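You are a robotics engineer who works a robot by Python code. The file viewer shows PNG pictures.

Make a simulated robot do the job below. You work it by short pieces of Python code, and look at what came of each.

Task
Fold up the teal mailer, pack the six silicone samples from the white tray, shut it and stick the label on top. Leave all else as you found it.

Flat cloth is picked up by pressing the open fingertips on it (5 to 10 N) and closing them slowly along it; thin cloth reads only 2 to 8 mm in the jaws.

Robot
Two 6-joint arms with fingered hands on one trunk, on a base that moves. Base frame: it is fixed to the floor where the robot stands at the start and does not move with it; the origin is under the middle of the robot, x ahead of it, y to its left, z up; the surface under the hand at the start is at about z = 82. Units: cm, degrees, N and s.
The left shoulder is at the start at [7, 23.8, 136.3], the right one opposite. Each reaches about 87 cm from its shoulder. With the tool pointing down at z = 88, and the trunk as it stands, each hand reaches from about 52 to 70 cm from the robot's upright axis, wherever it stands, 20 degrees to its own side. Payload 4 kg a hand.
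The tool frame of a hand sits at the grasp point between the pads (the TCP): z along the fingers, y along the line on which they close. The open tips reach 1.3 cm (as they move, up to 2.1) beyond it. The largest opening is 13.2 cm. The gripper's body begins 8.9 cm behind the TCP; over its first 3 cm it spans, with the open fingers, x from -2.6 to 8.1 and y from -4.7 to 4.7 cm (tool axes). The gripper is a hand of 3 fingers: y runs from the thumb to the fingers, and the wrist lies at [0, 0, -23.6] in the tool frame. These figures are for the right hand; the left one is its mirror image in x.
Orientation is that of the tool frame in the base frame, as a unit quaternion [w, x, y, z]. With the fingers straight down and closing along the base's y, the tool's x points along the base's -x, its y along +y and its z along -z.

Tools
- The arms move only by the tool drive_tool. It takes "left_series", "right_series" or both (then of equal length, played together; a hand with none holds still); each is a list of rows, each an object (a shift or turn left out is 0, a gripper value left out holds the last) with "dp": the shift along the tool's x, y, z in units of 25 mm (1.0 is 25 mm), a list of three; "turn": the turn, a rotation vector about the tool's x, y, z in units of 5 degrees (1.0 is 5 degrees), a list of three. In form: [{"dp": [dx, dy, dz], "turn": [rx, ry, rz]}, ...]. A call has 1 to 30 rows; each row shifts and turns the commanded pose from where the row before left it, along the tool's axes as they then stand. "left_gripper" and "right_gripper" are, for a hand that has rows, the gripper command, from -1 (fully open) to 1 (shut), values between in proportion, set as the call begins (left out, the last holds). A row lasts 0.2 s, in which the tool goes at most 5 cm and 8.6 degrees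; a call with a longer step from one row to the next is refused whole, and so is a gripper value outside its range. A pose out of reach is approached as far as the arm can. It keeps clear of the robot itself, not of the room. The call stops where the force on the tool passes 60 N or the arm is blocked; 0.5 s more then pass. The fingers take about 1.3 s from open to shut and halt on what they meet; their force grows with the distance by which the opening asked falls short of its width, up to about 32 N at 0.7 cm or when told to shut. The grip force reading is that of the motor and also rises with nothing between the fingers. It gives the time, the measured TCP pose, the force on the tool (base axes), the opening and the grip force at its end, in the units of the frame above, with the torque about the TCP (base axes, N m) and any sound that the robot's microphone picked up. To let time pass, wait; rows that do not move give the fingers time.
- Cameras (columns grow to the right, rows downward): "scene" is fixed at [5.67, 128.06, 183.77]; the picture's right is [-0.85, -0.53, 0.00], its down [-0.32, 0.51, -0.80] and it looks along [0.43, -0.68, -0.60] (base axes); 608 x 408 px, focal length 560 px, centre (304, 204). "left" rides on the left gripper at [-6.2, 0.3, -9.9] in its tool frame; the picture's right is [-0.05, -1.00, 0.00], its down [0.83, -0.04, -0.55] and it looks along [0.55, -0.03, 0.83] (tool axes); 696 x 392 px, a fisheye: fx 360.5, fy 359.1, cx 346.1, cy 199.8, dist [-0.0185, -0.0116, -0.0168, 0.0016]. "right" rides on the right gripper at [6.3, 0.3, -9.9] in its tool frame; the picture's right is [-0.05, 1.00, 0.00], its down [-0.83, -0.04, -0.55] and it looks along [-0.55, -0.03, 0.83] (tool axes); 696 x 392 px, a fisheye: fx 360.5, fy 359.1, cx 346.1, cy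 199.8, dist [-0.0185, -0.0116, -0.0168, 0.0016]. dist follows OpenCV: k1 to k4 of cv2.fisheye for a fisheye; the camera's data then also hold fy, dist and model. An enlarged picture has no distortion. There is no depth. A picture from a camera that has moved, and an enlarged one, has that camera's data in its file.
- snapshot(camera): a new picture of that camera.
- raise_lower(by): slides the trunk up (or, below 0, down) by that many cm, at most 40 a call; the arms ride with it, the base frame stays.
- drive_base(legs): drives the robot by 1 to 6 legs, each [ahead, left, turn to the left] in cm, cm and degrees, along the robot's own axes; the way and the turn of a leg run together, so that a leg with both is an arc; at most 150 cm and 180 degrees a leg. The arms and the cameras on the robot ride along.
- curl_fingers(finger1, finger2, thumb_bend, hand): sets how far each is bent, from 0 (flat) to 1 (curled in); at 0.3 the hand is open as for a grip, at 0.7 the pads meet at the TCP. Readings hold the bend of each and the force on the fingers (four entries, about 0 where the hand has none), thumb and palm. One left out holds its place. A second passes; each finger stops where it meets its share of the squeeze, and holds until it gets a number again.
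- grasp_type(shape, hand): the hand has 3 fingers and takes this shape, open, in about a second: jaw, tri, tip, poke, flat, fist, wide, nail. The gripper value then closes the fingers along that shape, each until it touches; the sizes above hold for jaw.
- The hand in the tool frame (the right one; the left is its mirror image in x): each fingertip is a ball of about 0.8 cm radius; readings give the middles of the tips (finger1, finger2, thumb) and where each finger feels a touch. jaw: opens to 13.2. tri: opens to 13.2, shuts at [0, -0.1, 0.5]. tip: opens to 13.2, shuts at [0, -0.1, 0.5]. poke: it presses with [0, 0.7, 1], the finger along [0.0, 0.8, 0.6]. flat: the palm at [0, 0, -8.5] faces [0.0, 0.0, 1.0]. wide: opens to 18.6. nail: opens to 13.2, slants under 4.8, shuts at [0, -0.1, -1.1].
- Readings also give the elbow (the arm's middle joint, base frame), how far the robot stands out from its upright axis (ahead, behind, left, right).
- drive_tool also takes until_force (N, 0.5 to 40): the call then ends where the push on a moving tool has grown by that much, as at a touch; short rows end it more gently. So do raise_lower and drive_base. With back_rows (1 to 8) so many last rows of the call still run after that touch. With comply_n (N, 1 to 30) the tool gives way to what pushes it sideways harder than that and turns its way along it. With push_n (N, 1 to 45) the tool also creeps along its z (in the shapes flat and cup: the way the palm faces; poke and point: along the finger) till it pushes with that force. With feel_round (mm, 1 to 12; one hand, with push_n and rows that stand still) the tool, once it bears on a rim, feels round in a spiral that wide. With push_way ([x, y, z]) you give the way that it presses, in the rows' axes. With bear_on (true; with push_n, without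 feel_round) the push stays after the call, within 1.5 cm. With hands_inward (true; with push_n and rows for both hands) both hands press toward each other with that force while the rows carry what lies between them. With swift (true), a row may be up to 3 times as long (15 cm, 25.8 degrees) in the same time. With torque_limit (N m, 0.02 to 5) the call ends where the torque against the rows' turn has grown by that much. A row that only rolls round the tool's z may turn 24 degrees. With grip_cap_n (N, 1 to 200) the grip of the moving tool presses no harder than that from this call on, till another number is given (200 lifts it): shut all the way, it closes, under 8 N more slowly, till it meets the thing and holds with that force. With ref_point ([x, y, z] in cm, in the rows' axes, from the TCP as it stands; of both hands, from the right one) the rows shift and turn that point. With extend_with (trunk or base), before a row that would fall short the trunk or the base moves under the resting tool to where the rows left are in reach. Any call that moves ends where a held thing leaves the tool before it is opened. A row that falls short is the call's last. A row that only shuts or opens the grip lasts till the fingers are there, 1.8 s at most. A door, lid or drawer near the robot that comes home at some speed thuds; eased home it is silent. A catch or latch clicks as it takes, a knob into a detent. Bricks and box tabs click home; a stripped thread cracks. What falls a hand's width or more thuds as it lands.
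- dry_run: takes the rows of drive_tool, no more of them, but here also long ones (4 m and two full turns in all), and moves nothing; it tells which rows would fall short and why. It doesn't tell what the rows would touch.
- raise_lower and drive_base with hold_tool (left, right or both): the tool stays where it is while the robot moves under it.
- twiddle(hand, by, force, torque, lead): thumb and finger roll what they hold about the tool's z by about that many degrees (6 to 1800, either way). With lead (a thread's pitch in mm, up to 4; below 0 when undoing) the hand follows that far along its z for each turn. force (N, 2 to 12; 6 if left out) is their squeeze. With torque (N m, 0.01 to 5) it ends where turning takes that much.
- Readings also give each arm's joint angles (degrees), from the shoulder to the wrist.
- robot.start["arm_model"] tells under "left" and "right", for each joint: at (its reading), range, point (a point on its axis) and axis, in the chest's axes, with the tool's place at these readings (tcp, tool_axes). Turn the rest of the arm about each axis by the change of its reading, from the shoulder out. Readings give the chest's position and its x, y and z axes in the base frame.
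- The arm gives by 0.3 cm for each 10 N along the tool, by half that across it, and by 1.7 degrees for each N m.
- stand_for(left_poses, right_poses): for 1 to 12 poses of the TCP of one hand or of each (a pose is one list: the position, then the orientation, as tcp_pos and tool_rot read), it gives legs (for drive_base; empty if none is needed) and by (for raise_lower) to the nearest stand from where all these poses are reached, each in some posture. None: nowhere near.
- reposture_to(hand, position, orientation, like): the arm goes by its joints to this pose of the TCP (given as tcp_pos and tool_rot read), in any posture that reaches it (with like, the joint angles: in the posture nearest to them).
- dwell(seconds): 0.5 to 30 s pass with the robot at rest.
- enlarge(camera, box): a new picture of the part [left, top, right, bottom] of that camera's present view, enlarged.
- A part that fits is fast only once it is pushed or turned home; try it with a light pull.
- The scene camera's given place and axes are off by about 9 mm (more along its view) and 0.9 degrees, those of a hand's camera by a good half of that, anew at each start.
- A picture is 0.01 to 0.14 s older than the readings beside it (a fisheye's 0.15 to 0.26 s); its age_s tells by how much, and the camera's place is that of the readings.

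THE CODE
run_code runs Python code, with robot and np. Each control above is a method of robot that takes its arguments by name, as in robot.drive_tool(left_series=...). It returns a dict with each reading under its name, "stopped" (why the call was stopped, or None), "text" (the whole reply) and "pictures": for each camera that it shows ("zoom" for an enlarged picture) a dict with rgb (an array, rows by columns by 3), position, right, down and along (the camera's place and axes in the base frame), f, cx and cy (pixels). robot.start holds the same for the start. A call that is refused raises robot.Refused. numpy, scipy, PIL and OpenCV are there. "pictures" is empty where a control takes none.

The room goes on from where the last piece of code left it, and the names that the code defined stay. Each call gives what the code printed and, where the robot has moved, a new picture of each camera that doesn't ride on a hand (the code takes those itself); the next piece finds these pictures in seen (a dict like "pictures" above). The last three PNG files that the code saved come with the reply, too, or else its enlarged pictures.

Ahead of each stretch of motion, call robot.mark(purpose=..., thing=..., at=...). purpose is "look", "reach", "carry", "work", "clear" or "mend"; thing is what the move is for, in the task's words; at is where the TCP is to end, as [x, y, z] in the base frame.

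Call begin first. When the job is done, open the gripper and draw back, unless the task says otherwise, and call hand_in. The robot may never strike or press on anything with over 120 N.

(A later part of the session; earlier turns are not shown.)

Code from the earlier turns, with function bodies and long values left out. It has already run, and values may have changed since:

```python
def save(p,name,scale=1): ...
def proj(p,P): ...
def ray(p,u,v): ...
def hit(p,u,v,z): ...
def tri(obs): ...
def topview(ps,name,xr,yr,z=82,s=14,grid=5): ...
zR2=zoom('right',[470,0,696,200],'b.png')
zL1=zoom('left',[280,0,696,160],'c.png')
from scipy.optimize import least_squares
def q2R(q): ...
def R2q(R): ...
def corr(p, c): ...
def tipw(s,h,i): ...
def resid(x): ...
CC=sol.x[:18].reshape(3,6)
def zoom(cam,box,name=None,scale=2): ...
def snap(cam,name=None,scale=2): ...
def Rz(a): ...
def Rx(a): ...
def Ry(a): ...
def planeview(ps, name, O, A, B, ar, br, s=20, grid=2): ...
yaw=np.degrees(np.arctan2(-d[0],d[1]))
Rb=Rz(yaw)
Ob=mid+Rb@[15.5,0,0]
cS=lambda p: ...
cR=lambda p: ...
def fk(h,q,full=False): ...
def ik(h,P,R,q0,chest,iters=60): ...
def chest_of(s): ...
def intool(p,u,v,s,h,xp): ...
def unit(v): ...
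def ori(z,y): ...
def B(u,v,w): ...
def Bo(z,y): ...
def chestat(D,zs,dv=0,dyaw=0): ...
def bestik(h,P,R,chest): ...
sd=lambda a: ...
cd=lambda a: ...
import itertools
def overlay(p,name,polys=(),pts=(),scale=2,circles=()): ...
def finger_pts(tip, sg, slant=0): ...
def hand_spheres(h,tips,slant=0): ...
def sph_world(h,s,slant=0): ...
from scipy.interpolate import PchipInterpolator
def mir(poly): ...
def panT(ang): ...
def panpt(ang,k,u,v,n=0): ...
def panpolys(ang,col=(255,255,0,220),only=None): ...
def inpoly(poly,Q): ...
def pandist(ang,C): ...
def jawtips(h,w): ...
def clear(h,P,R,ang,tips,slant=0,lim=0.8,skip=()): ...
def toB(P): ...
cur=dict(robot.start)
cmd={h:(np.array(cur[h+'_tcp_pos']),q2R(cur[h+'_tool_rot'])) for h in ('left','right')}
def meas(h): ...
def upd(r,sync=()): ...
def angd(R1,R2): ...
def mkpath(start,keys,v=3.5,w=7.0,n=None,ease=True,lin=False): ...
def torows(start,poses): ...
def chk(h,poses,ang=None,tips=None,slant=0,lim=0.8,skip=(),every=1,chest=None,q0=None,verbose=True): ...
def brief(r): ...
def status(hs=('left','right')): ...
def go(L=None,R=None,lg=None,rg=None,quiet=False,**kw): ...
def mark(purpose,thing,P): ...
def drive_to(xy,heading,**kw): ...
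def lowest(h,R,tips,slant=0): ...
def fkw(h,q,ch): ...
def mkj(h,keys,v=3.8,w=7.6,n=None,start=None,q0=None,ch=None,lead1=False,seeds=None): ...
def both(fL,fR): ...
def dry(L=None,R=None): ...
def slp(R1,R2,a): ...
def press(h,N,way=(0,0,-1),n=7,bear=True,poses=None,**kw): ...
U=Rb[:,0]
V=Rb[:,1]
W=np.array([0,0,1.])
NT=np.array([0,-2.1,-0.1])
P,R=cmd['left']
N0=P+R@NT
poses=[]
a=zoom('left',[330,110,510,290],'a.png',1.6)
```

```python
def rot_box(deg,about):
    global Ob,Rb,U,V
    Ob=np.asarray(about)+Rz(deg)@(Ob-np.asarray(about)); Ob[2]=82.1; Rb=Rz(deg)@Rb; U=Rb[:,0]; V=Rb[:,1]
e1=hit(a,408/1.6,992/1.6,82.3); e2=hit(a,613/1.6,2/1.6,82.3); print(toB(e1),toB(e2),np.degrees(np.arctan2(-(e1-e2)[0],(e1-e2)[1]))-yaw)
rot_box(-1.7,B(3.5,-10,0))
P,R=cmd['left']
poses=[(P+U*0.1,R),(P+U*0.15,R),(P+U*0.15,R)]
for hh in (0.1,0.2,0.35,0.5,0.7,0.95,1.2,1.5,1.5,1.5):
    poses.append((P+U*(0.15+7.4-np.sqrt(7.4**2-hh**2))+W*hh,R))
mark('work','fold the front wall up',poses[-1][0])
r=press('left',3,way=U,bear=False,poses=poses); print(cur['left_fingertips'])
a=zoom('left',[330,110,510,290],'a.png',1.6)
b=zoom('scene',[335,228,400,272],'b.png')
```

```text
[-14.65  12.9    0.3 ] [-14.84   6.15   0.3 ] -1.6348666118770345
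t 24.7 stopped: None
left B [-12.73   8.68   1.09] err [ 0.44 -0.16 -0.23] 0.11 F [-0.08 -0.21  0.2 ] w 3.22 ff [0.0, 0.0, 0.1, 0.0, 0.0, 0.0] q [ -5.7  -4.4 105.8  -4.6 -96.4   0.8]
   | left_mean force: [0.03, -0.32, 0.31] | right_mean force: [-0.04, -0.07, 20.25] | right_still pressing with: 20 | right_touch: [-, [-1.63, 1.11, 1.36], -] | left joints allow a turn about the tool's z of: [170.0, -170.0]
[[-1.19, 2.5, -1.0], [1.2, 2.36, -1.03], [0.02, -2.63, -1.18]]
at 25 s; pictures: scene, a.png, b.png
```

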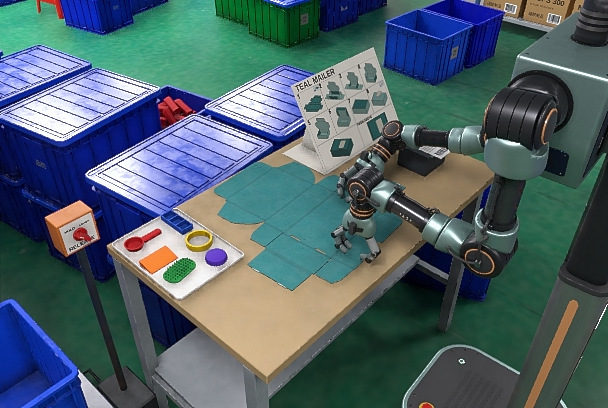

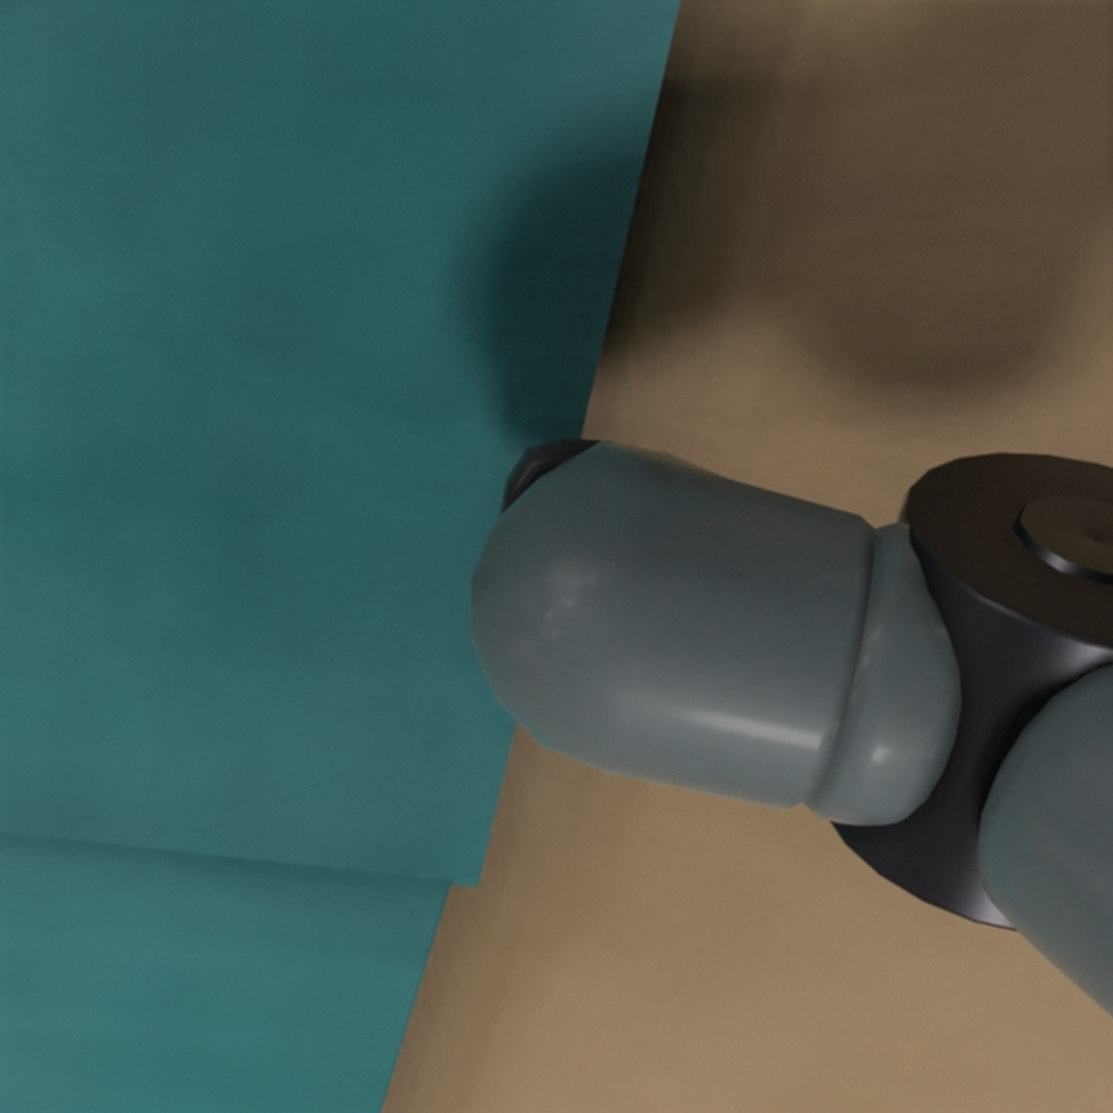

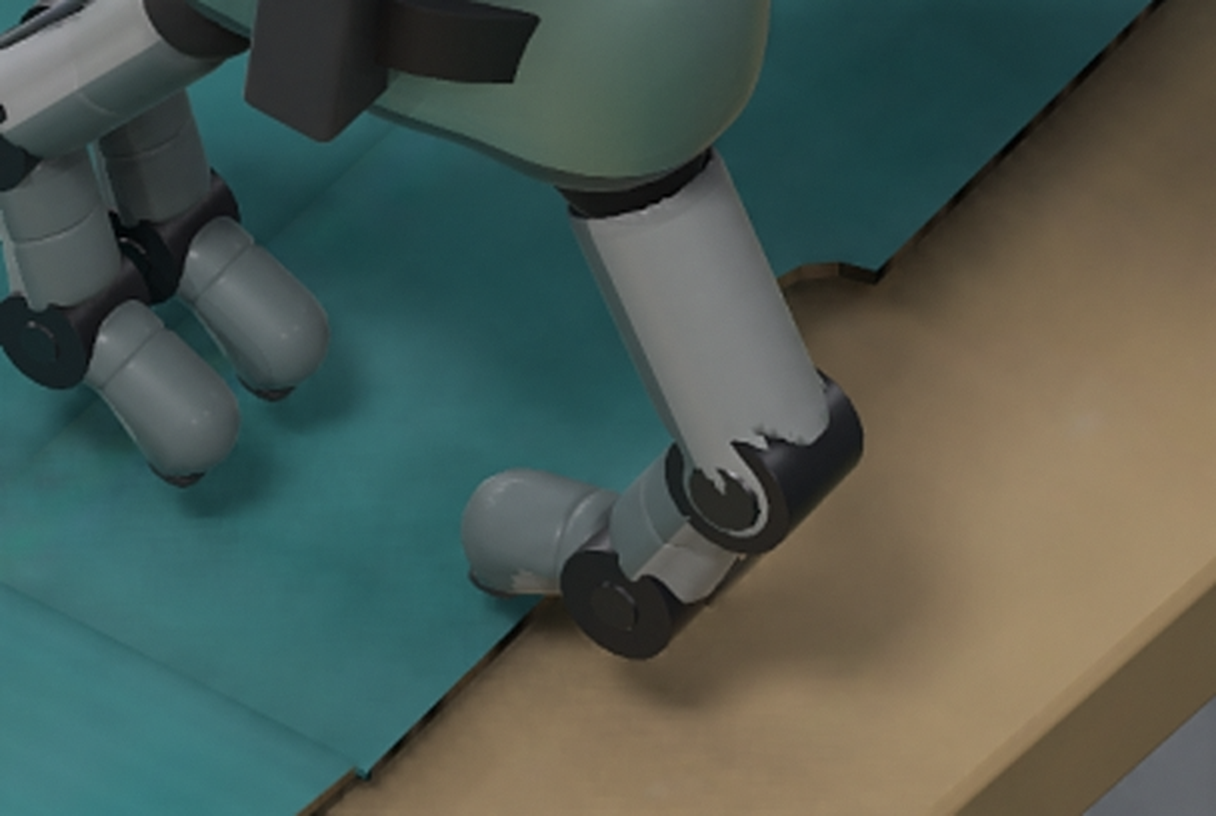

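```python
a=zoom('scene',[200,155,420,302]); overlay(a,'a.png',polys=panpolys({}))
b=snap('left'); overlay(b,'b.png',polys=panpolys({}))
c=snap('right'); overlay(c,'c.png',polys=panpolys({}))
for uv in [(0,1110),(700,1240),(1370,1385)]: print(hit(corr(zL1,CC[1]),uv[0]/2,uv[1]/2,82.1))
for uv in [(0,193),(700,322),(1390,447)]: print(hit(cR(zR2),uv[0]/2,uv[1]/2,82.1))
```

```text
[47.07 40.63 82.1 ]
[42.53  8.46 82.1 ]
[ 35.31 -34.29  82.1 ]
[39.99 -4.73 82.1 ]
[42.87 13.3  82.1 ]
[46.05 33.42 82.1 ]
at 25 s; pictures: a.png, b.png, c.png
```

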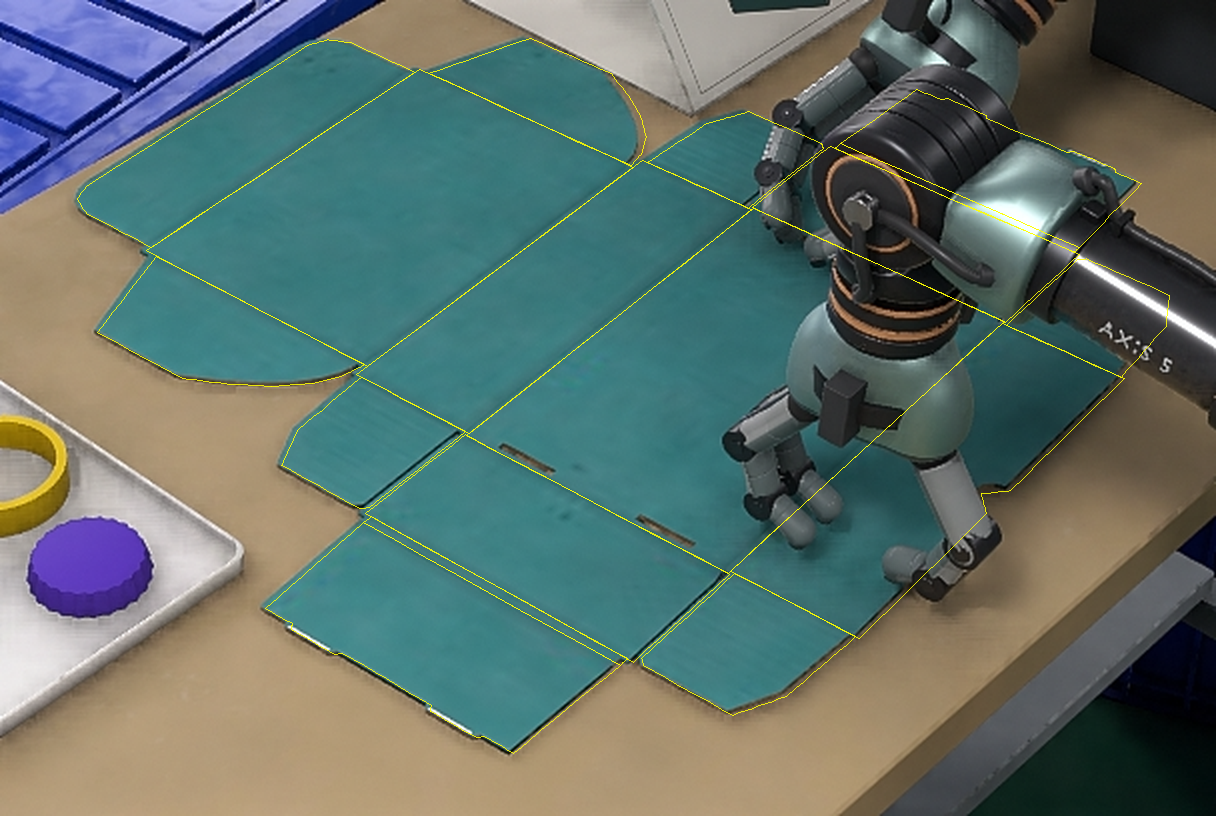

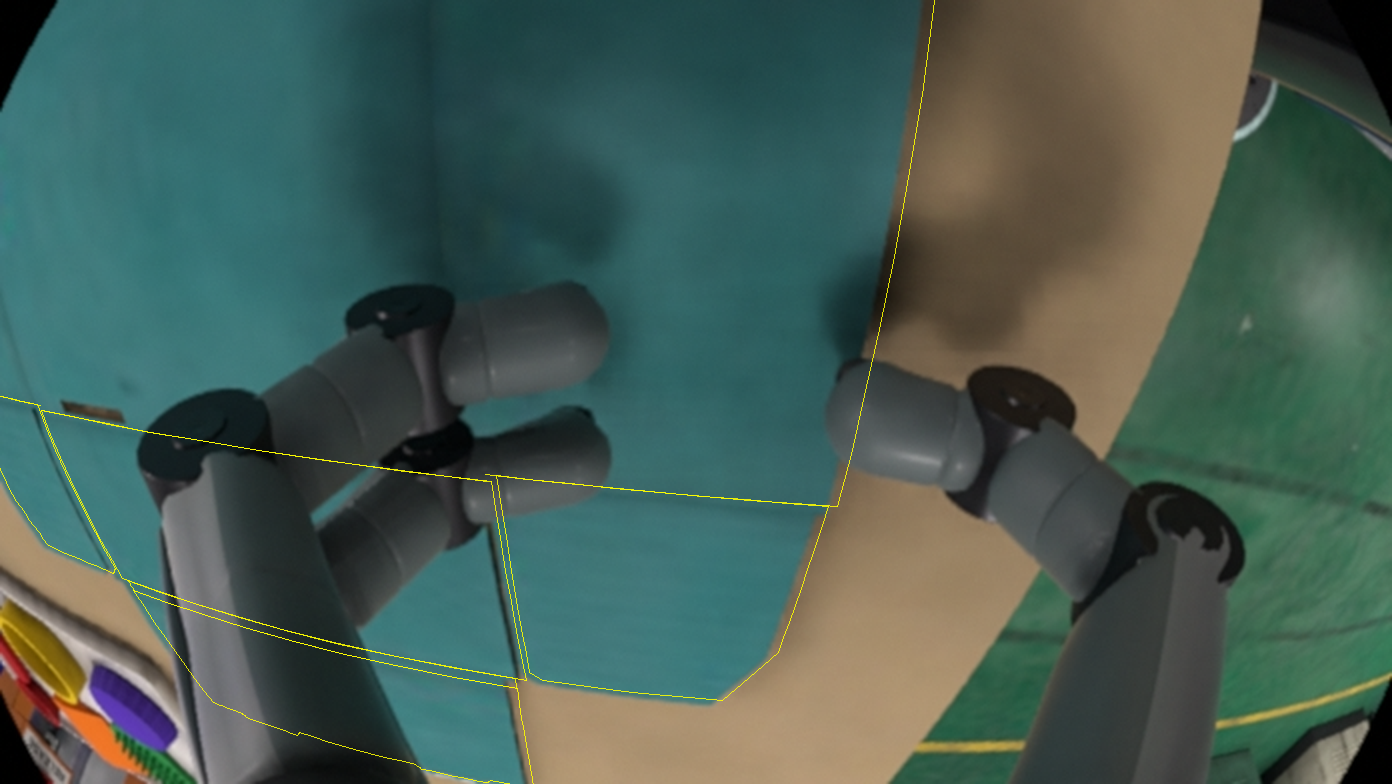

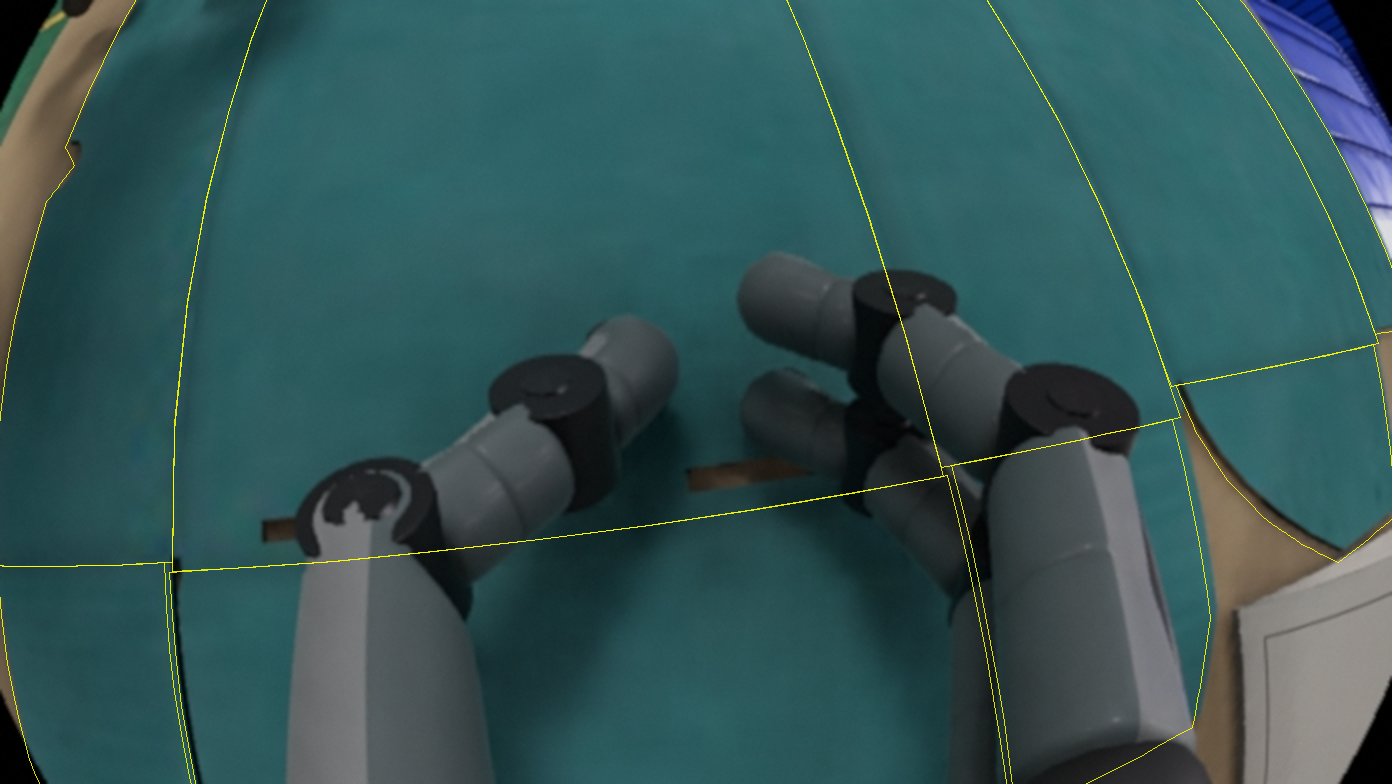

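```python
Ob=Ob+U*0.15; Ob0,Rb0=Ob.copy(),Rb.copy()
def edge_u(P): return (np.asarray(P)[...,0]-40.9-0.158*np.asarray(P)[...,1])*cd(9)
Ob1=np.array([48.8,22.3,82.1]); Rb1=Rz(-9); print(edge_u(Ob0),edge_u(Ob1))
def setbox(O,R):
    global Ob,Rb,U,V
    Ob=np.array(O,float); Rb=np.array(R); U=Rb[:,0]; V=Rb[:,1]
def q1lim(q0): return -7-0.15*max(q0-5,0)
def margin(h,P,R,ch):
    q,e,m=bestik(h,P,R,ch)
    if e>0.1: return -1-e,q
    return min(m,q[3]-20,2*(q[1]-q1lim(q[0]))+4),q
def search(tests,Ds,dvs,dys,zss,top=8):
    res=[]
    for D,dv,dy,zs in itertools.product(Ds,dvs,dys,zss):
        ms={}
        for k,(h,P,R) in tests.items():
            ms[k]=round(float(margin(h,P,R,chestat(D,zs,dv,dy))[0]))
            if ms[k]<0: break
        else: res.append((min(ms.values()),D,dv,dy,zs,ms))
    res.sort(key=lambda r:-r[0])
    for r in res[:top]: print(r)
    return res
setbox(Ob1,Rb1)
def lidpose(th,r=10.0,v=9.5,w=5,az=12,into=0):
    # left fingers behind the wall at distance r from the back crease
    e=np.array([cd(th),0,sd(th)]); n=np.array([sd(th),0,-cd(th)])
    z=unit(np.array([0,-1,0])*cd(az)+np.array([1,0,0])*sd(az)-np.array([0,0,1])*sd(into)); R=ori(z,n)
    tip=np.array([8.1,v,0.1])+e*r+n*0.95
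    return B(*(tip-R@np.array([0,w/2+0.8,0.5]))),Rb@R
tests={'Rtip':('right',B(-7,-8,1.2),Bo([.25,.7,-.67],[1,0,0])),
'Lin':('left',*lidpose(12,az=18,into=15)),
'Rhold':('right',B(0,-8,1.8),Bo([.45,.65,-.6],[.3,1,0.5])),
'L60':('left',*lidpose(60,az=10,into=10)),'L120':('left',*lidpose(120,az=0,into=20))}
res=search(tests,(40,43,46,49,52),(-6,-3,0,3),(-12,-6,0),(116,122,128,134))
_,D,dv,dy,zs,_=res[0]
for k,(h,P,R) in tests.items(): print(k,bestik(h,P,R,chestat(D,zs,dv,dy))[0])
setbox(Ob0,Rb0)
```

```text
22.093092337814312 4.322716791448678
(26, 40, 3, 0, 134, {'Rtip': 32, 'Lin': 27, 'Rhold': 29, 'L60': 30, 'L120': 26})
(23, 43, 3, 0, 128, {'Rtip': 25, 'Lin': 27, 'Rhold': 30, 'L60': 30, 'L120': 23})
(22, 46, 3, 0, 128, {'Rtip': 29, 'Lin': 23, 'Rhold': 29, 'L60': 30, 'L120': 22})
(21, 40, 3, 0, 128, {'Rtip': 21, 'Lin': 28, 'Rhold': 25, 'L60': 31, 'L120': 24})
(20, 46, 3, 0, 122, {'Rtip': 20, 'Lin': 28, 'Rhold': 25, 'L60': 31, 'L120': 21})
(20, 49, 3, 0, 122, {'Rtip': 25, 'Lin': 27, 'Rhold': 30, 'L60': 30, 'L120': 20})
(18, 49, 3, 0, 116, {'Rtip': 18, 'Lin': 28, 'Rhold': 23, 'L60': 30, 'L120': 18})
(18, 52, 3, 0, 116, {'Rtip': 20, 'Lin': 27, 'Rhold': 29, 'L60': 30, 'L120': 18})
Rtip [-25.34   9.1    0.   111.71  54.67 -70.54  -0.37]
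Lin [ 22.58   4.21   0.    47.85  84.84 -71.39  62.16]
Rhold [-21.08   5.87   0.   107.33  53.64 -59.27 -86.94]
L60 [ 12.05   6.84   0.    69.24  88.06 -81.2   21.63]
L120 [  0.08   9.59   0.    86.23  80.78 -89.48 -32.13]
at 25 s; pictures: none, as the robot has not moved
```

```python
RdL=Bo([0,-sd(7),-cd(7)],[0,1,0]); RdR=Bo([0,sd(7),-cd(7)],[0,1,0])
PdL=B(2,16,2.2); PdR=B(2,-15,2.2)
S3=Ob1+Rb1@[-38.5,1.5,0]; ch3=(np.array([S3[0],S3[1],136.2]),Rz(-9))
pL,pR=both(lambda n:mkpath(cmd['left'],[(B(-9,10.5,4),slp(cmd['left'][1],RdL,0.3)),(PdL,RdL)],3.8,7.8,n=n),lambda n:mkpath(cmd['right'],[(cmd['right'][0]+W*3-U*1-V*2,cmd['right'][1])],n=n))
chk('left',pL,{},None,62,every=3)
for h,(P,R) in (('left',pL[-1]),('right',pR[-1]),('right',(PdR,RdR))): print(h,margin(h,P,R,ch3))
T=lambda P:Ob1+Rb1@toB(P)
for h,P,R in (('left',PdL,RdL),('right',PdR,RdR)): print('end',h,margin(h,T(P)-W*2,Rb1@Rb.T@R,ch3))
dry(pL,pR)
```

```text
l 0 [-12.4   8.9   1.6] q [ -4.  -4. 105.  -4. -97.   4.]   {}
l 3 [-9.5 10.3  3.9] q [   3.    0.  102.    1. -103.   26.]   {}
l 6 [-6. 12.  4.] q [  10.    5.   93.    7. -103.   48.]   {}
l 9 [-2.2 13.8  3.5] q [  17.    8.   82.   13. -100.   69.]   {}
l 12 [ 1.5 15.7  2.4] q [ 24.  10.  69.  16. -94.  86.]   {}
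l 13 [ 2.  16.   2.2] q [ 25.  11.  67.  17. -93.  88.]   {}
left min margin 11.8
left (np.float64(9.127654664850645), array([ 30.72,  -8.29,   0.  ,  59.07,  -0.13, -89.2 ,  98.39]))
right (np.float64(21.9467733464651), array([ 33.56,   9.8 ,   0.  ,  41.95,  63.23, -80.23, -20.59]))
right (np.float64(19.30056845661781), array([ 36.94,  -3.7 ,   0.  ,  49.57,   4.  , -86.98, -92.14]))
end left (np.float64(-5.867618451831021), array([ -1.56, -11.93,   0.  ,  98.51,  -4.92, -97.1 ,  89.11]))
end right (np.float64(0.7721100799309504), array([ -1.51,  -8.61,   0.  ,  99.1 ,  -1.68, -97.76, -90.42]))
every row is in reach
at 25 s; pictures: scene
```

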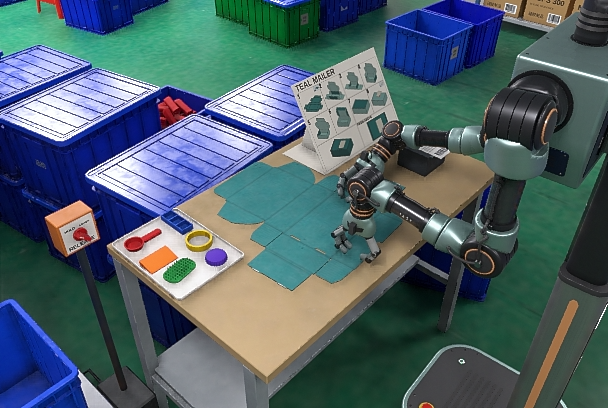

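```python
PdL=B(2,21.5,2.2); PdR=B(2,-19,2.2)
pL,pR=both(lambda n:mkpath(cmd['left'],[(B(-9,12,4),slp(cmd['left'][1],RdL,0.3)),(PdL,RdL)],3.8,7.8,n=n),lambda n:mkpath(cmd['right'],[(cmd['right'][0]+W*4-U*1-V*3,cmd['right'][1])],n=n))
for h,P,R in (('left',PdL,RdL),('right',PdR,RdR)): print('end',h,margin(h,T(P)-W*2,Rb1@Rb.T@R,ch3))
print(margin('right',*pR[-1],ch3))
mark('reach','side walls of the teal mailer, to slide it to the table edge',PdL)
r=go(pL,pR)
r=drive_to(S3,-9,hold_tool='both'); status(); print(cur['chest position'])
```

```text
end left (np.float64(15.010246026434126), array([ -1.48,  -1.49,   0.  ,  99.59,   5.62, -98.25,  90.78]))
end right (np.float64(16.08534856058005), array([ -1.47,  -0.96,   0.  ,  99.67,   6.06, -98.32, -89.14]))
(np.float64(24.117795482980767), array([ 33.21,  10.95,   0.  ,  44.12,  63.85, -81.76, -19.29]))
t 28.6 stopped: None
left B [ 2.32 21.49  2.14] err [ 0.32 -0.01 -0.06] 0.45 F [-0.47  0.76 -0.7 ] w 3.22 ff [0.1, 0.1, 0.0, 0.0, 0.0, 0.1] q [ 26.1  16.9  64.3  22.  -92.2  84.1]
right B [  1.94 -13.52   5.02] err [-0.3  -0.12 -1.14] 1.47 F [-0.1  -0.01 -0.3 ] w 1.04 ff [0.0, 0.1, 0.0, 0.0, 0.1, 0.0] q [ 18.5  -6.2  66.7  47.1 -76.   -4.5]
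   | left joints allow a turn about the tool's z of: [250.0, -80.0] | right joints allow a turn about the tool's z of: [170.0, -160.0]
leg [-3.95 18.5 ] -2.9000000000000004 -> [10.69, 30.01, -9.3] None
t 33.1 stopped: None
left B [ 2.39 21.7   2.16] err [0. 0. 0.] 0.0 F [-0.36 -0.53  0.4 ] w 3.22 ff [0.1, 0.1, 0.0, 0.0, 0.0, 0.0] q [ 29.1  -1.9  63.1   5.3 -91.5  95.1]
right B [  1.96 -13.62   4.99] err [0. 0. 0.] 0.0 F [ 0.33 -0.37  0.3 ] w 1.04 ff [0.0, 0.0, 0.0, 0.0, 0.0, 0.0] q [ 32.8  10.8  43.5  63.3 -81.3 -19.4]
[11.04, 29.67, 136.14]
at 33 s; pictures: scene
```

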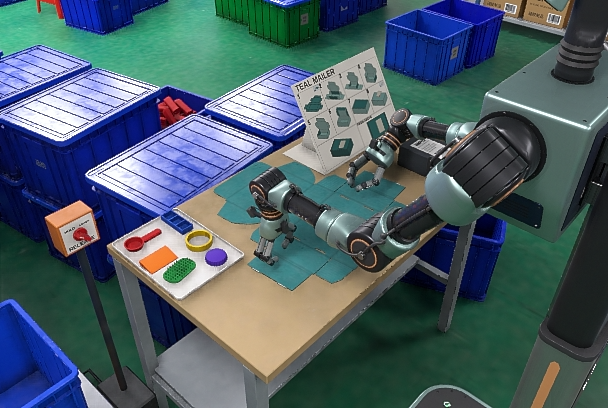

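```python
pR=mkpath(cmd['right'],[(PdR+W*1.6,RdR)],3.8,7.8); chk('right',pR,{},jawtips('right',13),every=4); dry(R=pR)
mark('reach','side walls of the teal mailer, to slide it to the table edge',PdR)
r=go(R=pR,rg=-1)
r=upd(robot.grasp_type(shape='nail',hand='right'),sync=('left','right'))
PR=cmd['right'][0]
pR=[(PR,RdR)]*3+mkpath((PR,RdR),[(B(2,-19,0.9),RdR)],v=0.8)
pL=[cmd['left']]*3+mkpath(cmd['left'],[(B(2.2,21.6,0.9),RdL)],n=len(pR)-3)
r=go(pL,pR,rg=0.5); print(cur['right_fingertips'])
r=go([cmd['left']]*7,[cmd['right']]*7,push_n=8)
```

```text
r 0 [  2.  -13.8   5. ] q [ 35.  10.  40.  61. -82. -23.]   {}
r 4 [  2.  -15.3   4.6] q [ 47.   8.  27.  45. -86. -48.]   {}
r 8 [  2.  -17.    4.3] q [ 47.   5.  32.  28. -88. -68.]   {'iR': ('thtip', 0.57)}
r 12 [  2.  -18.6   3.9] q [ 40.   1.  48.  11. -91. -88.]   {}
r 14 [  2.  -19.    3.8] q [ 37.   0.  53.   7. -90. -94.]   {}
right min margin 23.2
every row is in reach
t 37.0 stopped: None
right B [  1.85 -18.77   3.78] err [-0.15  0.23 -0.02] 0.26 F [ 0.57  0.35 -0.5 ] w 13.05 ff [0.0, 0.0, 0.0, 0.0, 0.0, 0.1] q [ 35.9   0.1  55.1   6.9 -91.4 -94.4]
   | right joints allow a turn about the tool's z of: [260.0, -70.0]
t 40.2 stopped: None
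left B [ 2.14 21.48  0.99] err [-0.06 -0.12  0.09] 0.28 F [0.08 0.21 0.1 ] w 3.22 ff [0.0, 0.0, 0.1, 0.0, 0.0, 0.0] q [ 28.9  -1.9  61.1   5.3 -89.3  94.9]
right B [  2.11 -19.05   0.91] err [ 0.11 -0.05  0.01] 0.23 F [1.17 0.4  0.4 ] w 3.2 ff [0.1, 0.0, 0.1, 0.0, 0.0, 0.1] q [ 37.5   0.4  47.1   7.5 -84.9 -95.4]
   | left joints allow a turn about the tool's z of: [260.0, -70.0] | right joints allow a turn about the tool's z of: [260.0, -70.0]
[[1.18, 2.27, -1.22], [-1.13, 2.22, -1.12], [0.04, -2.72, -1.12]]
t 42.1 stopped: None
left B [ 2.2  21.57  0.1 ] err [-0.   -0.03 -0.8 ] 0.6 F [0.69 1.36 7.6 ] w 3.34 ff [3.5, 4.1, 0.0, 0.0, 0.1, 0.1] q [ 29.6  -2.1  58.3   4.8 -87.1  94.8]
right B [  2.2  -19.01   0.07] err [ 0.2  -0.01 -0.83] 0.45 F [-2.67 -1.63  7.9 ] w 3.3 ff [0.0, 0.0, 0.0, 0.1, 8.9, 0.0] q [ 38.5   0.2  43.5   6.9 -82.2 -95.3]
   | left_mean force: [0.75, 0.77, 4.54] | left_touch: [[-1.12, 2.52, -0.33], [1.2, 2.5, -0.38], -] | right_mean force: [-1.51, -0.91, 4.68] | right_touch: [-, -, [0.02, -2.6, -0.43]] | left joints allow a turn about the tool's z of: [260.0, -70.0] | right joints allow a turn about the tool's z of: [260.0, -70.0]
at 42 s; pictures: scene
```

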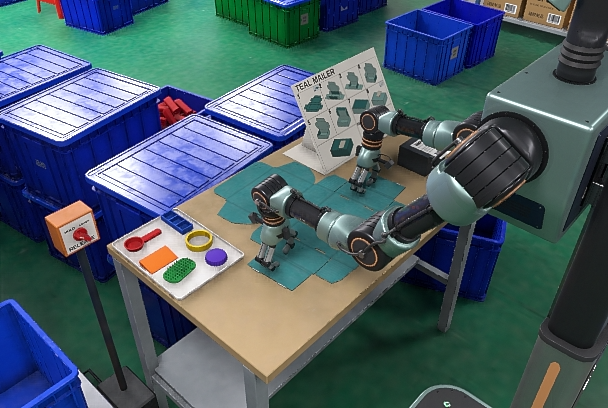

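```python
dO=Ob1-Ob0; dyaw=-9-np.degrees(np.arctan2(Rb0[1,0],Rb0[0,0])); print(dO,dyaw)
kk=np.array([[0,0,0,0],[3.5,-3,1.9,0],[8.6,-8,3.1,-1.0],[13.7,-13,3.9,-2.6],[18,dO[0],dO[1],dyaw]])
fd=PchipInterpolator(kk[:,0],kk[:,1:])
def boxat(s):
    x,y,a_=fd(s); return Ob0+[x,y,0],Rz(a_)@Rb0
card=np.array([[80.6,-0.5,82.2]])+np.linspace(0,1,20)[:,None]*np.array([18.6,-2.9,0])
for s in np.linspace(0,18,10):
    setbox(*boxat(s)); print(round(s,1),round(min(d.min() for d in pandist({},card).values())+0.1,2),end=' | ')
setbox(Ob0,Rb0)
rel={h:(Rb0.T@(cmd[h][0]-Ob0),Rb0.T@cmd[h][1]) for h in cmd}
def dragposes(h,ss):
    out=[]
    for s in ss:
        O,R=boxat(s); out.append((O+R@rel[h][0],R@rel[h][1]))
    return out
ss=[0.2,0.6,1.2,1.9,2.6,3.3,3.8,4.0]
mark('carry','teal mailer blank to the table edge',dragposes('left',[18])[0][0])
r=go(dragposes('left',ss),dragposes('right',ss),push_n=8)
setbox(*boxat(4.0))
a=zoom('scene',[200,155,420,302]); overlay(a,'a.png',polys=panpolys({}))
```

```text
[-17.37   3.92   0.  ] -4.171045512974959
0.0 0.0 | 2.0 0.93 | 4.0 1.46 | 6.0 1.55 | 8.0 1.5 | 10.0 1.46 | 12.0 1.3 | 14.0 2.15 | 16.0 4.05 | 18.0 5.96 | t 44.3 stopped: None
left B [-1.08 23.05  0.2 ] err [ 0.34 -0.28  0.1 ] 0.21 F [ 2.13 -0.22  9.9 ] w 3.26 ff [4.4, 5.3, 0.0, 0.0, 0.0, 0.0] q [ 21.5  -0.8  70.8   5.9 -91.4  94.4]
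right B [ -1.45 -17.2    0.11] err [-0.02  0.05  0.04] 0.27 F [ 1.3  -1.09  6.3 ] w 3.3 ff [0.0, 0.1, 0.1, 0.0, 5.9, 0.0] q [ 28.4  -1.4  60.3   5.6 -88.7 -94. ]
   | left_touch: [[-1.08, 2.63, -0.37], [1.21, 2.43, -0.34], -] | right_touch: [-, -, [-0.02, -2.71, -0.42]] | left joints allow a turn about the tool's z of: [260.0, -70.0] | right joints allow a turn about the tool's z of: [260.0, -70.0]
at 44 s; pictures: scene, a.png
```

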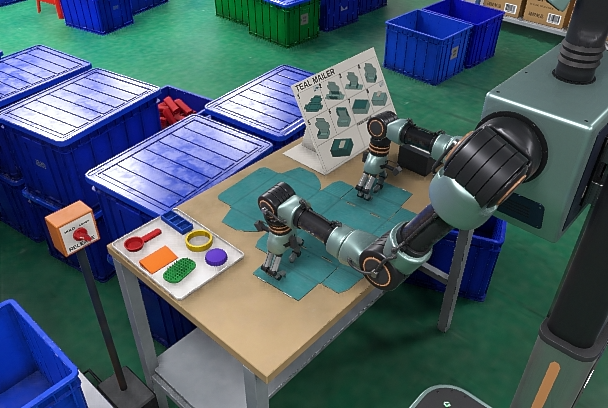

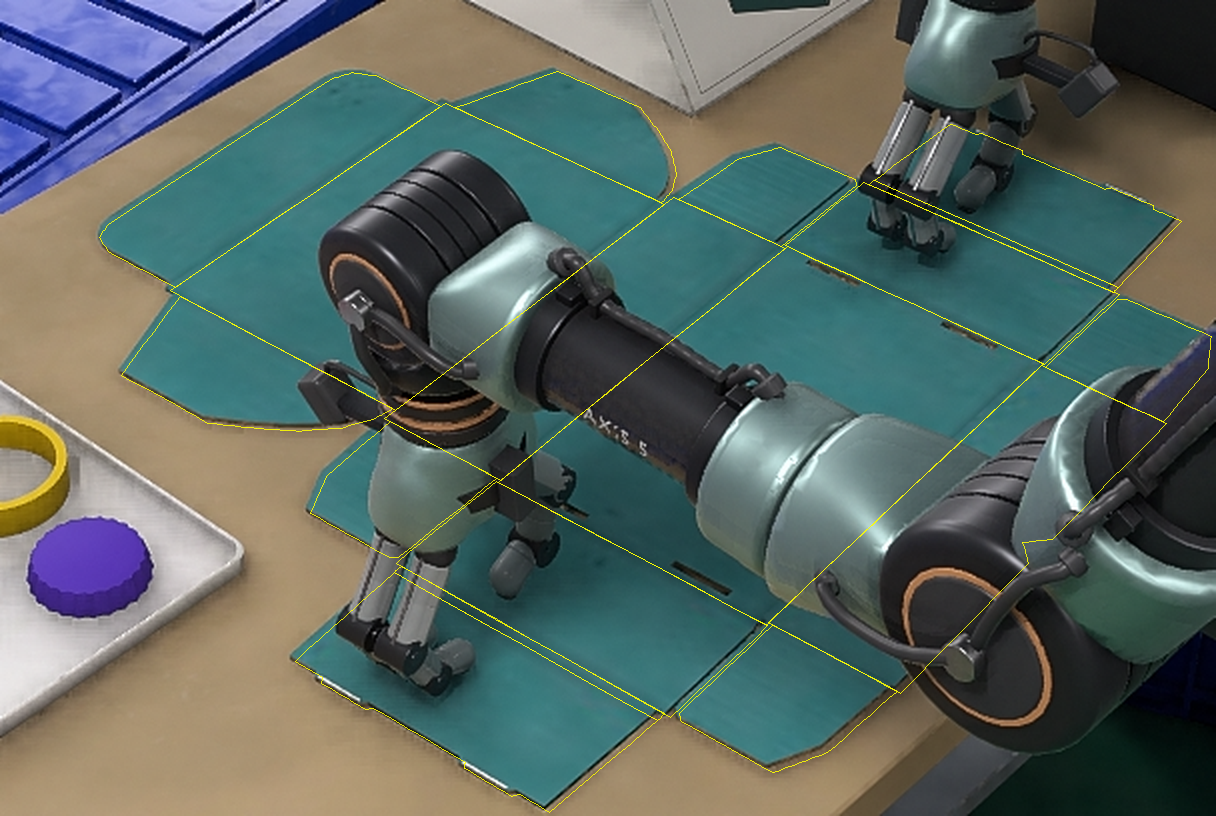

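```python
for h in cmd: cmd[h]=dragposes(h,[4.0])[0]
ss=4+np.cumsum([.3,.7]+[1.1]*11+[.6,.3]); ss=4+(ss-4)*(14.15/(ss[-1]-4))
r=go(dragposes('left',ss),dragposes('right',ss),push_n=6)
setbox(Ob1,Rb1)
a=zoom('scene',[250,170,480,340]); overlay(a,'a.png',polys=panpolys({}))
b=snap('left'); overlay(b,'b.png',polys=panpolys({}))
c=snap('right'); overlay(c,'c.png',polys=panpolys({}))
```

```text
t 47.8 stopped: None
left B [-10.3   21.8    0.22] err [ 0.1  -0.22  0.12] 0.6 F [2.76 0.54 6.8 ] w 3.31 ff [1.7, 4.6, 0.0, 0.0, 0.0, 0.0] q [ -1.8  -1.8 100.3   5.2 -97.9  90.6]
right B [-13.18 -18.38   0.11] err [0.2  0.08 0.04] 0.56 F [ 3.02 -0.15  6.3 ] w 3.3 ff [0.0, 0.1, 0.0, 0.0, 7.2, 0.0] q [ -1.5  -1.2  99.9   5.8 -98.2 -89.7]
   | left_touch: [[-1.12, 2.59, -0.23], [1.28, 2.51, -0.31], -] | right_touch: [-, -, [-0.06, -2.6, -0.35]] | left joints allow a turn about the tool's z of: [260.0, -80.0] | right joints allow a turn about the tool's z of: [260.0, -80.0]
at 48 s; pictures: scene, a.png, b.png, c.png
```

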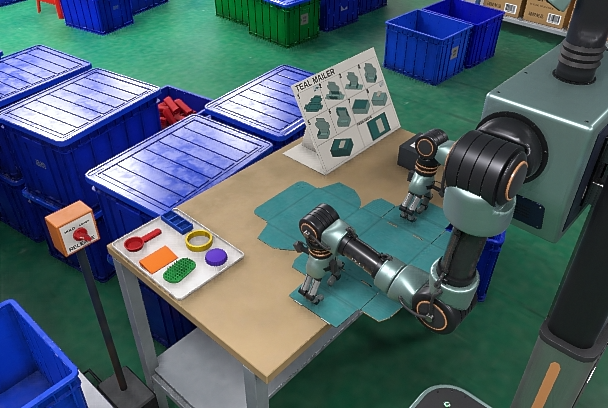

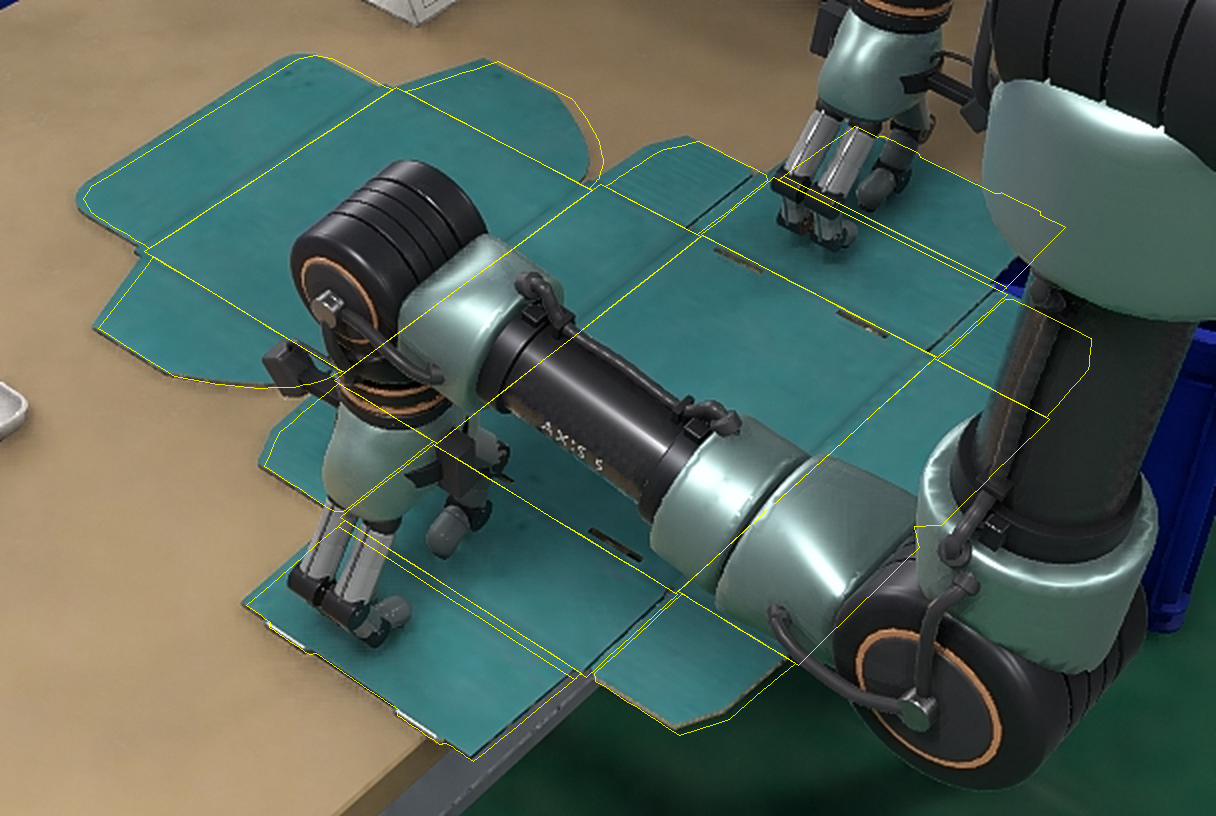

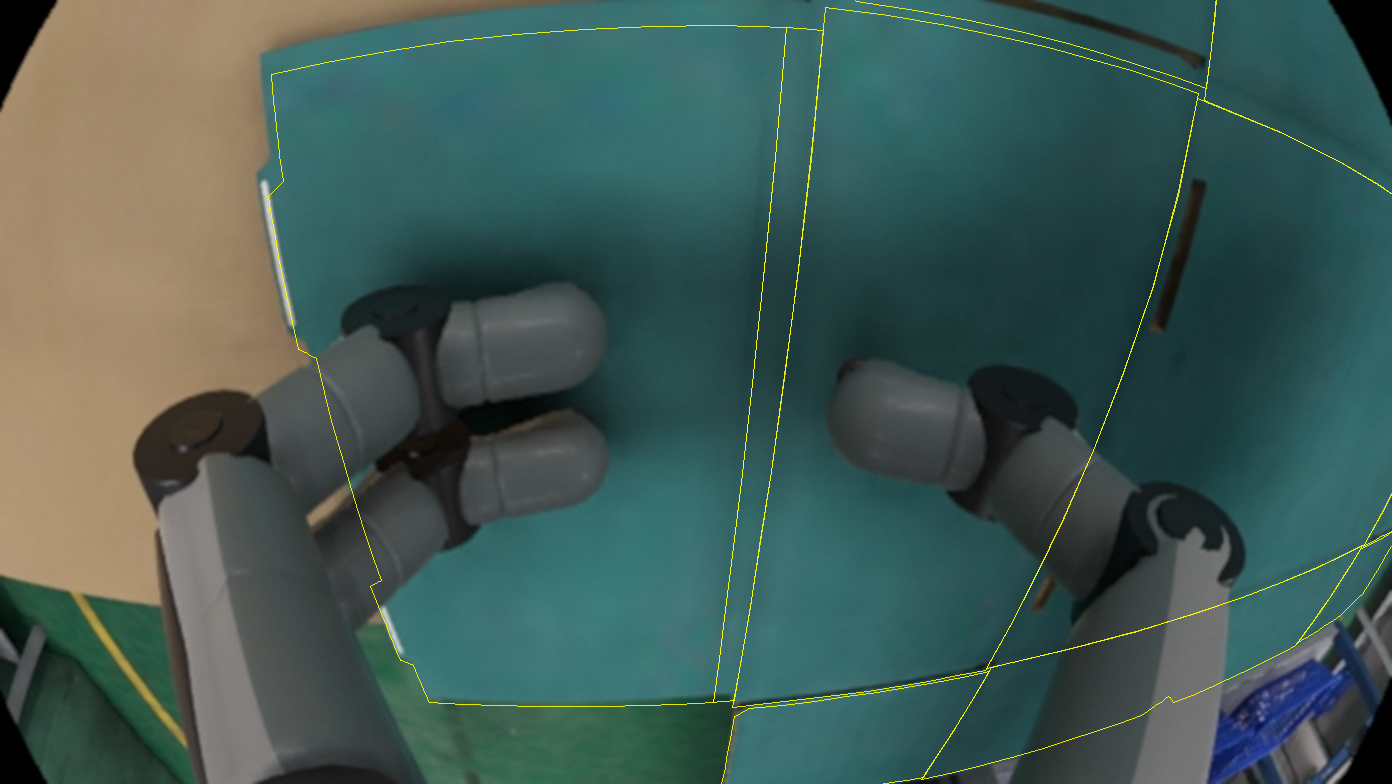

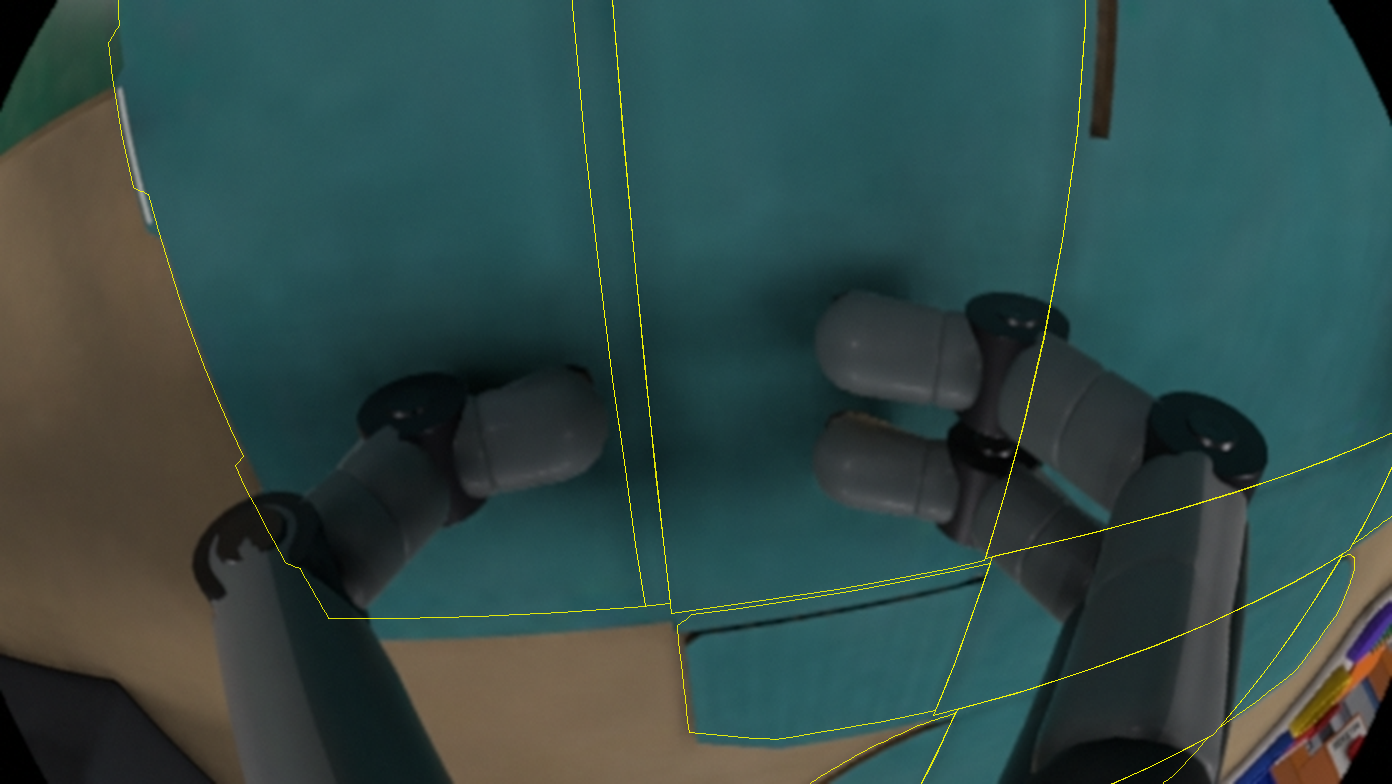

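```python
ANG={}
def fit(obs,free=(),ang=None,pose=True,apply=True,tilt=False):
    # obs: (picture,u,v (in pixels of the 2x picture),panel,pu,pv)
    global ANG
    ang=dict(ANG if ang is None else ang); O0,R0=Ob.copy(),Rb.copy()
    def setx(x):
        R=Rz(x[2])@R0; O=O0+R0@[x[0],x[1],0]
        setbox(O,R); a=dict(ang); a.update(zip(free,x[3:])); return a
    def f(x):
        a=setx(x); r=[]
        for p,u,v,k,pu,pv in obs:
            X=panpt(a,k,pu,pv); r+=list(np.cross(X-p['position'],ray(p,u/2,v/2)))
        r+=list(x[:3]*(0.02 if pose else 30)); r+=list((x[3:]-x0[3:])*0.0005); return r
    x0=np.r_[0,0,0,[ang.get(k,0) for k in free]]
    s=least_squares(f,x0); a=setx(s.x)
    print('dpose',s.x[:3],{k:round(float(a[k]),1) for k in free},'res',np.linalg.norm(s.fun[:3*len(obs)].reshape(-1,3),axis=1).round(2))
    if apply: ANG=a
    else: setbox(O0,R0)
    return a
fit([(a,243,603,'iL',7.5,28),(a,468,756,'iL',-7.5,28),(a,93,326,'flL',28.5,18.1),(a,487,58,'flR',28.5,-18.1),(a,258,460,'eKL',13.8,19.95),(a,690,137,'eKR',13.8,-19.95),
 (b,261,54,'iL',7.5,28),(b,430,701,'iL',-7.5,28),(c,697,742,'eKR',13.8,-19.95)])
for p,uv in [(b,(0,577)),(b,(155,603)),(c,(0,155)),(c,(115,90)),(a,(330,800)),(a,(425,738))]: print(toB(hit(p,uv[0]/2,uv[1]/2,82.1)))
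print(Ob,edge_u(Ob))
```

```text
dpose [ 0.56 -0.03  0.44] {} res [0.09 0.08 0.09 0.1  0.19 0.06 0.12 0.14 0.12]
[-4.59 43.19  0.  ]
[-4.47 35.18  0.  ]
[ -5.6  -32.16   0.  ]
[ -5.48 -28.3    0.  ]
[-4.21 34.39  0.  ]
[-5.11 28.46  0.  ]
[49.35 22.19 82.1 ] 4.880721699287556
at 48 s; pictures: none, as the robot has not moved
```

```python
pL=mkpath(cmd['left'],[(cmd['left'][0]-U*0.95,cmd['left'][1])],v=0.45); pR=mkpath(cmd['right'],[(cmd['right'][0]-U*1.55,cmd['right'][1])],n=len(pL))
r=go(pL,pR,push_n=6)
setbox(Ob-U*1.25,Rz(-0.7)@Rb)
a=zoom('scene',[250,170,480,340]); overlay(a,'a.png',polys=panpolys({}))
b=snap('left'); overlay(b,'b.png',polys=panpolys({}))
c=snap('right'); overlay(c,'c.png',polys=panpolys({}))
```

```text
t 49.1 stopped: None
left B [ 0.93 21.36  0.21] err [ 0.1   0.01 -0.01] 0.16 F [2.54 0.58 5.3 ] w 3.31 ff [0.9, 4.1, 0.0, 0.0, 0.0, 0.1] q [ -3.4  -1.8 101.9   5.2 -98.   90.6]
right B [ -0.17 -18.98   0.11] err [-0.14 -0.05  0.  ] 0.11 F [ 2.49 -0.43  8.9 ] w 3.33 ff [0.1, 0.0, 0.1, 0.0, 7.8, 0.0] q [ -4.2  -1.3 102.8   5.7 -98.3 -89.7]
   | left_touch: [[-1.08, 2.44, -0.26], [1.23, 2.52, -0.31], -] | right_touch: [-, -, [-0.03, -2.7, -0.33]] | left joints allow a turn about the tool's z of: [260.0, -80.0] | right joints allow a turn about the tool's z of: [260.0, -80.0]
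at 49 s; pictures: scene, a.png, b.png, c.png
```

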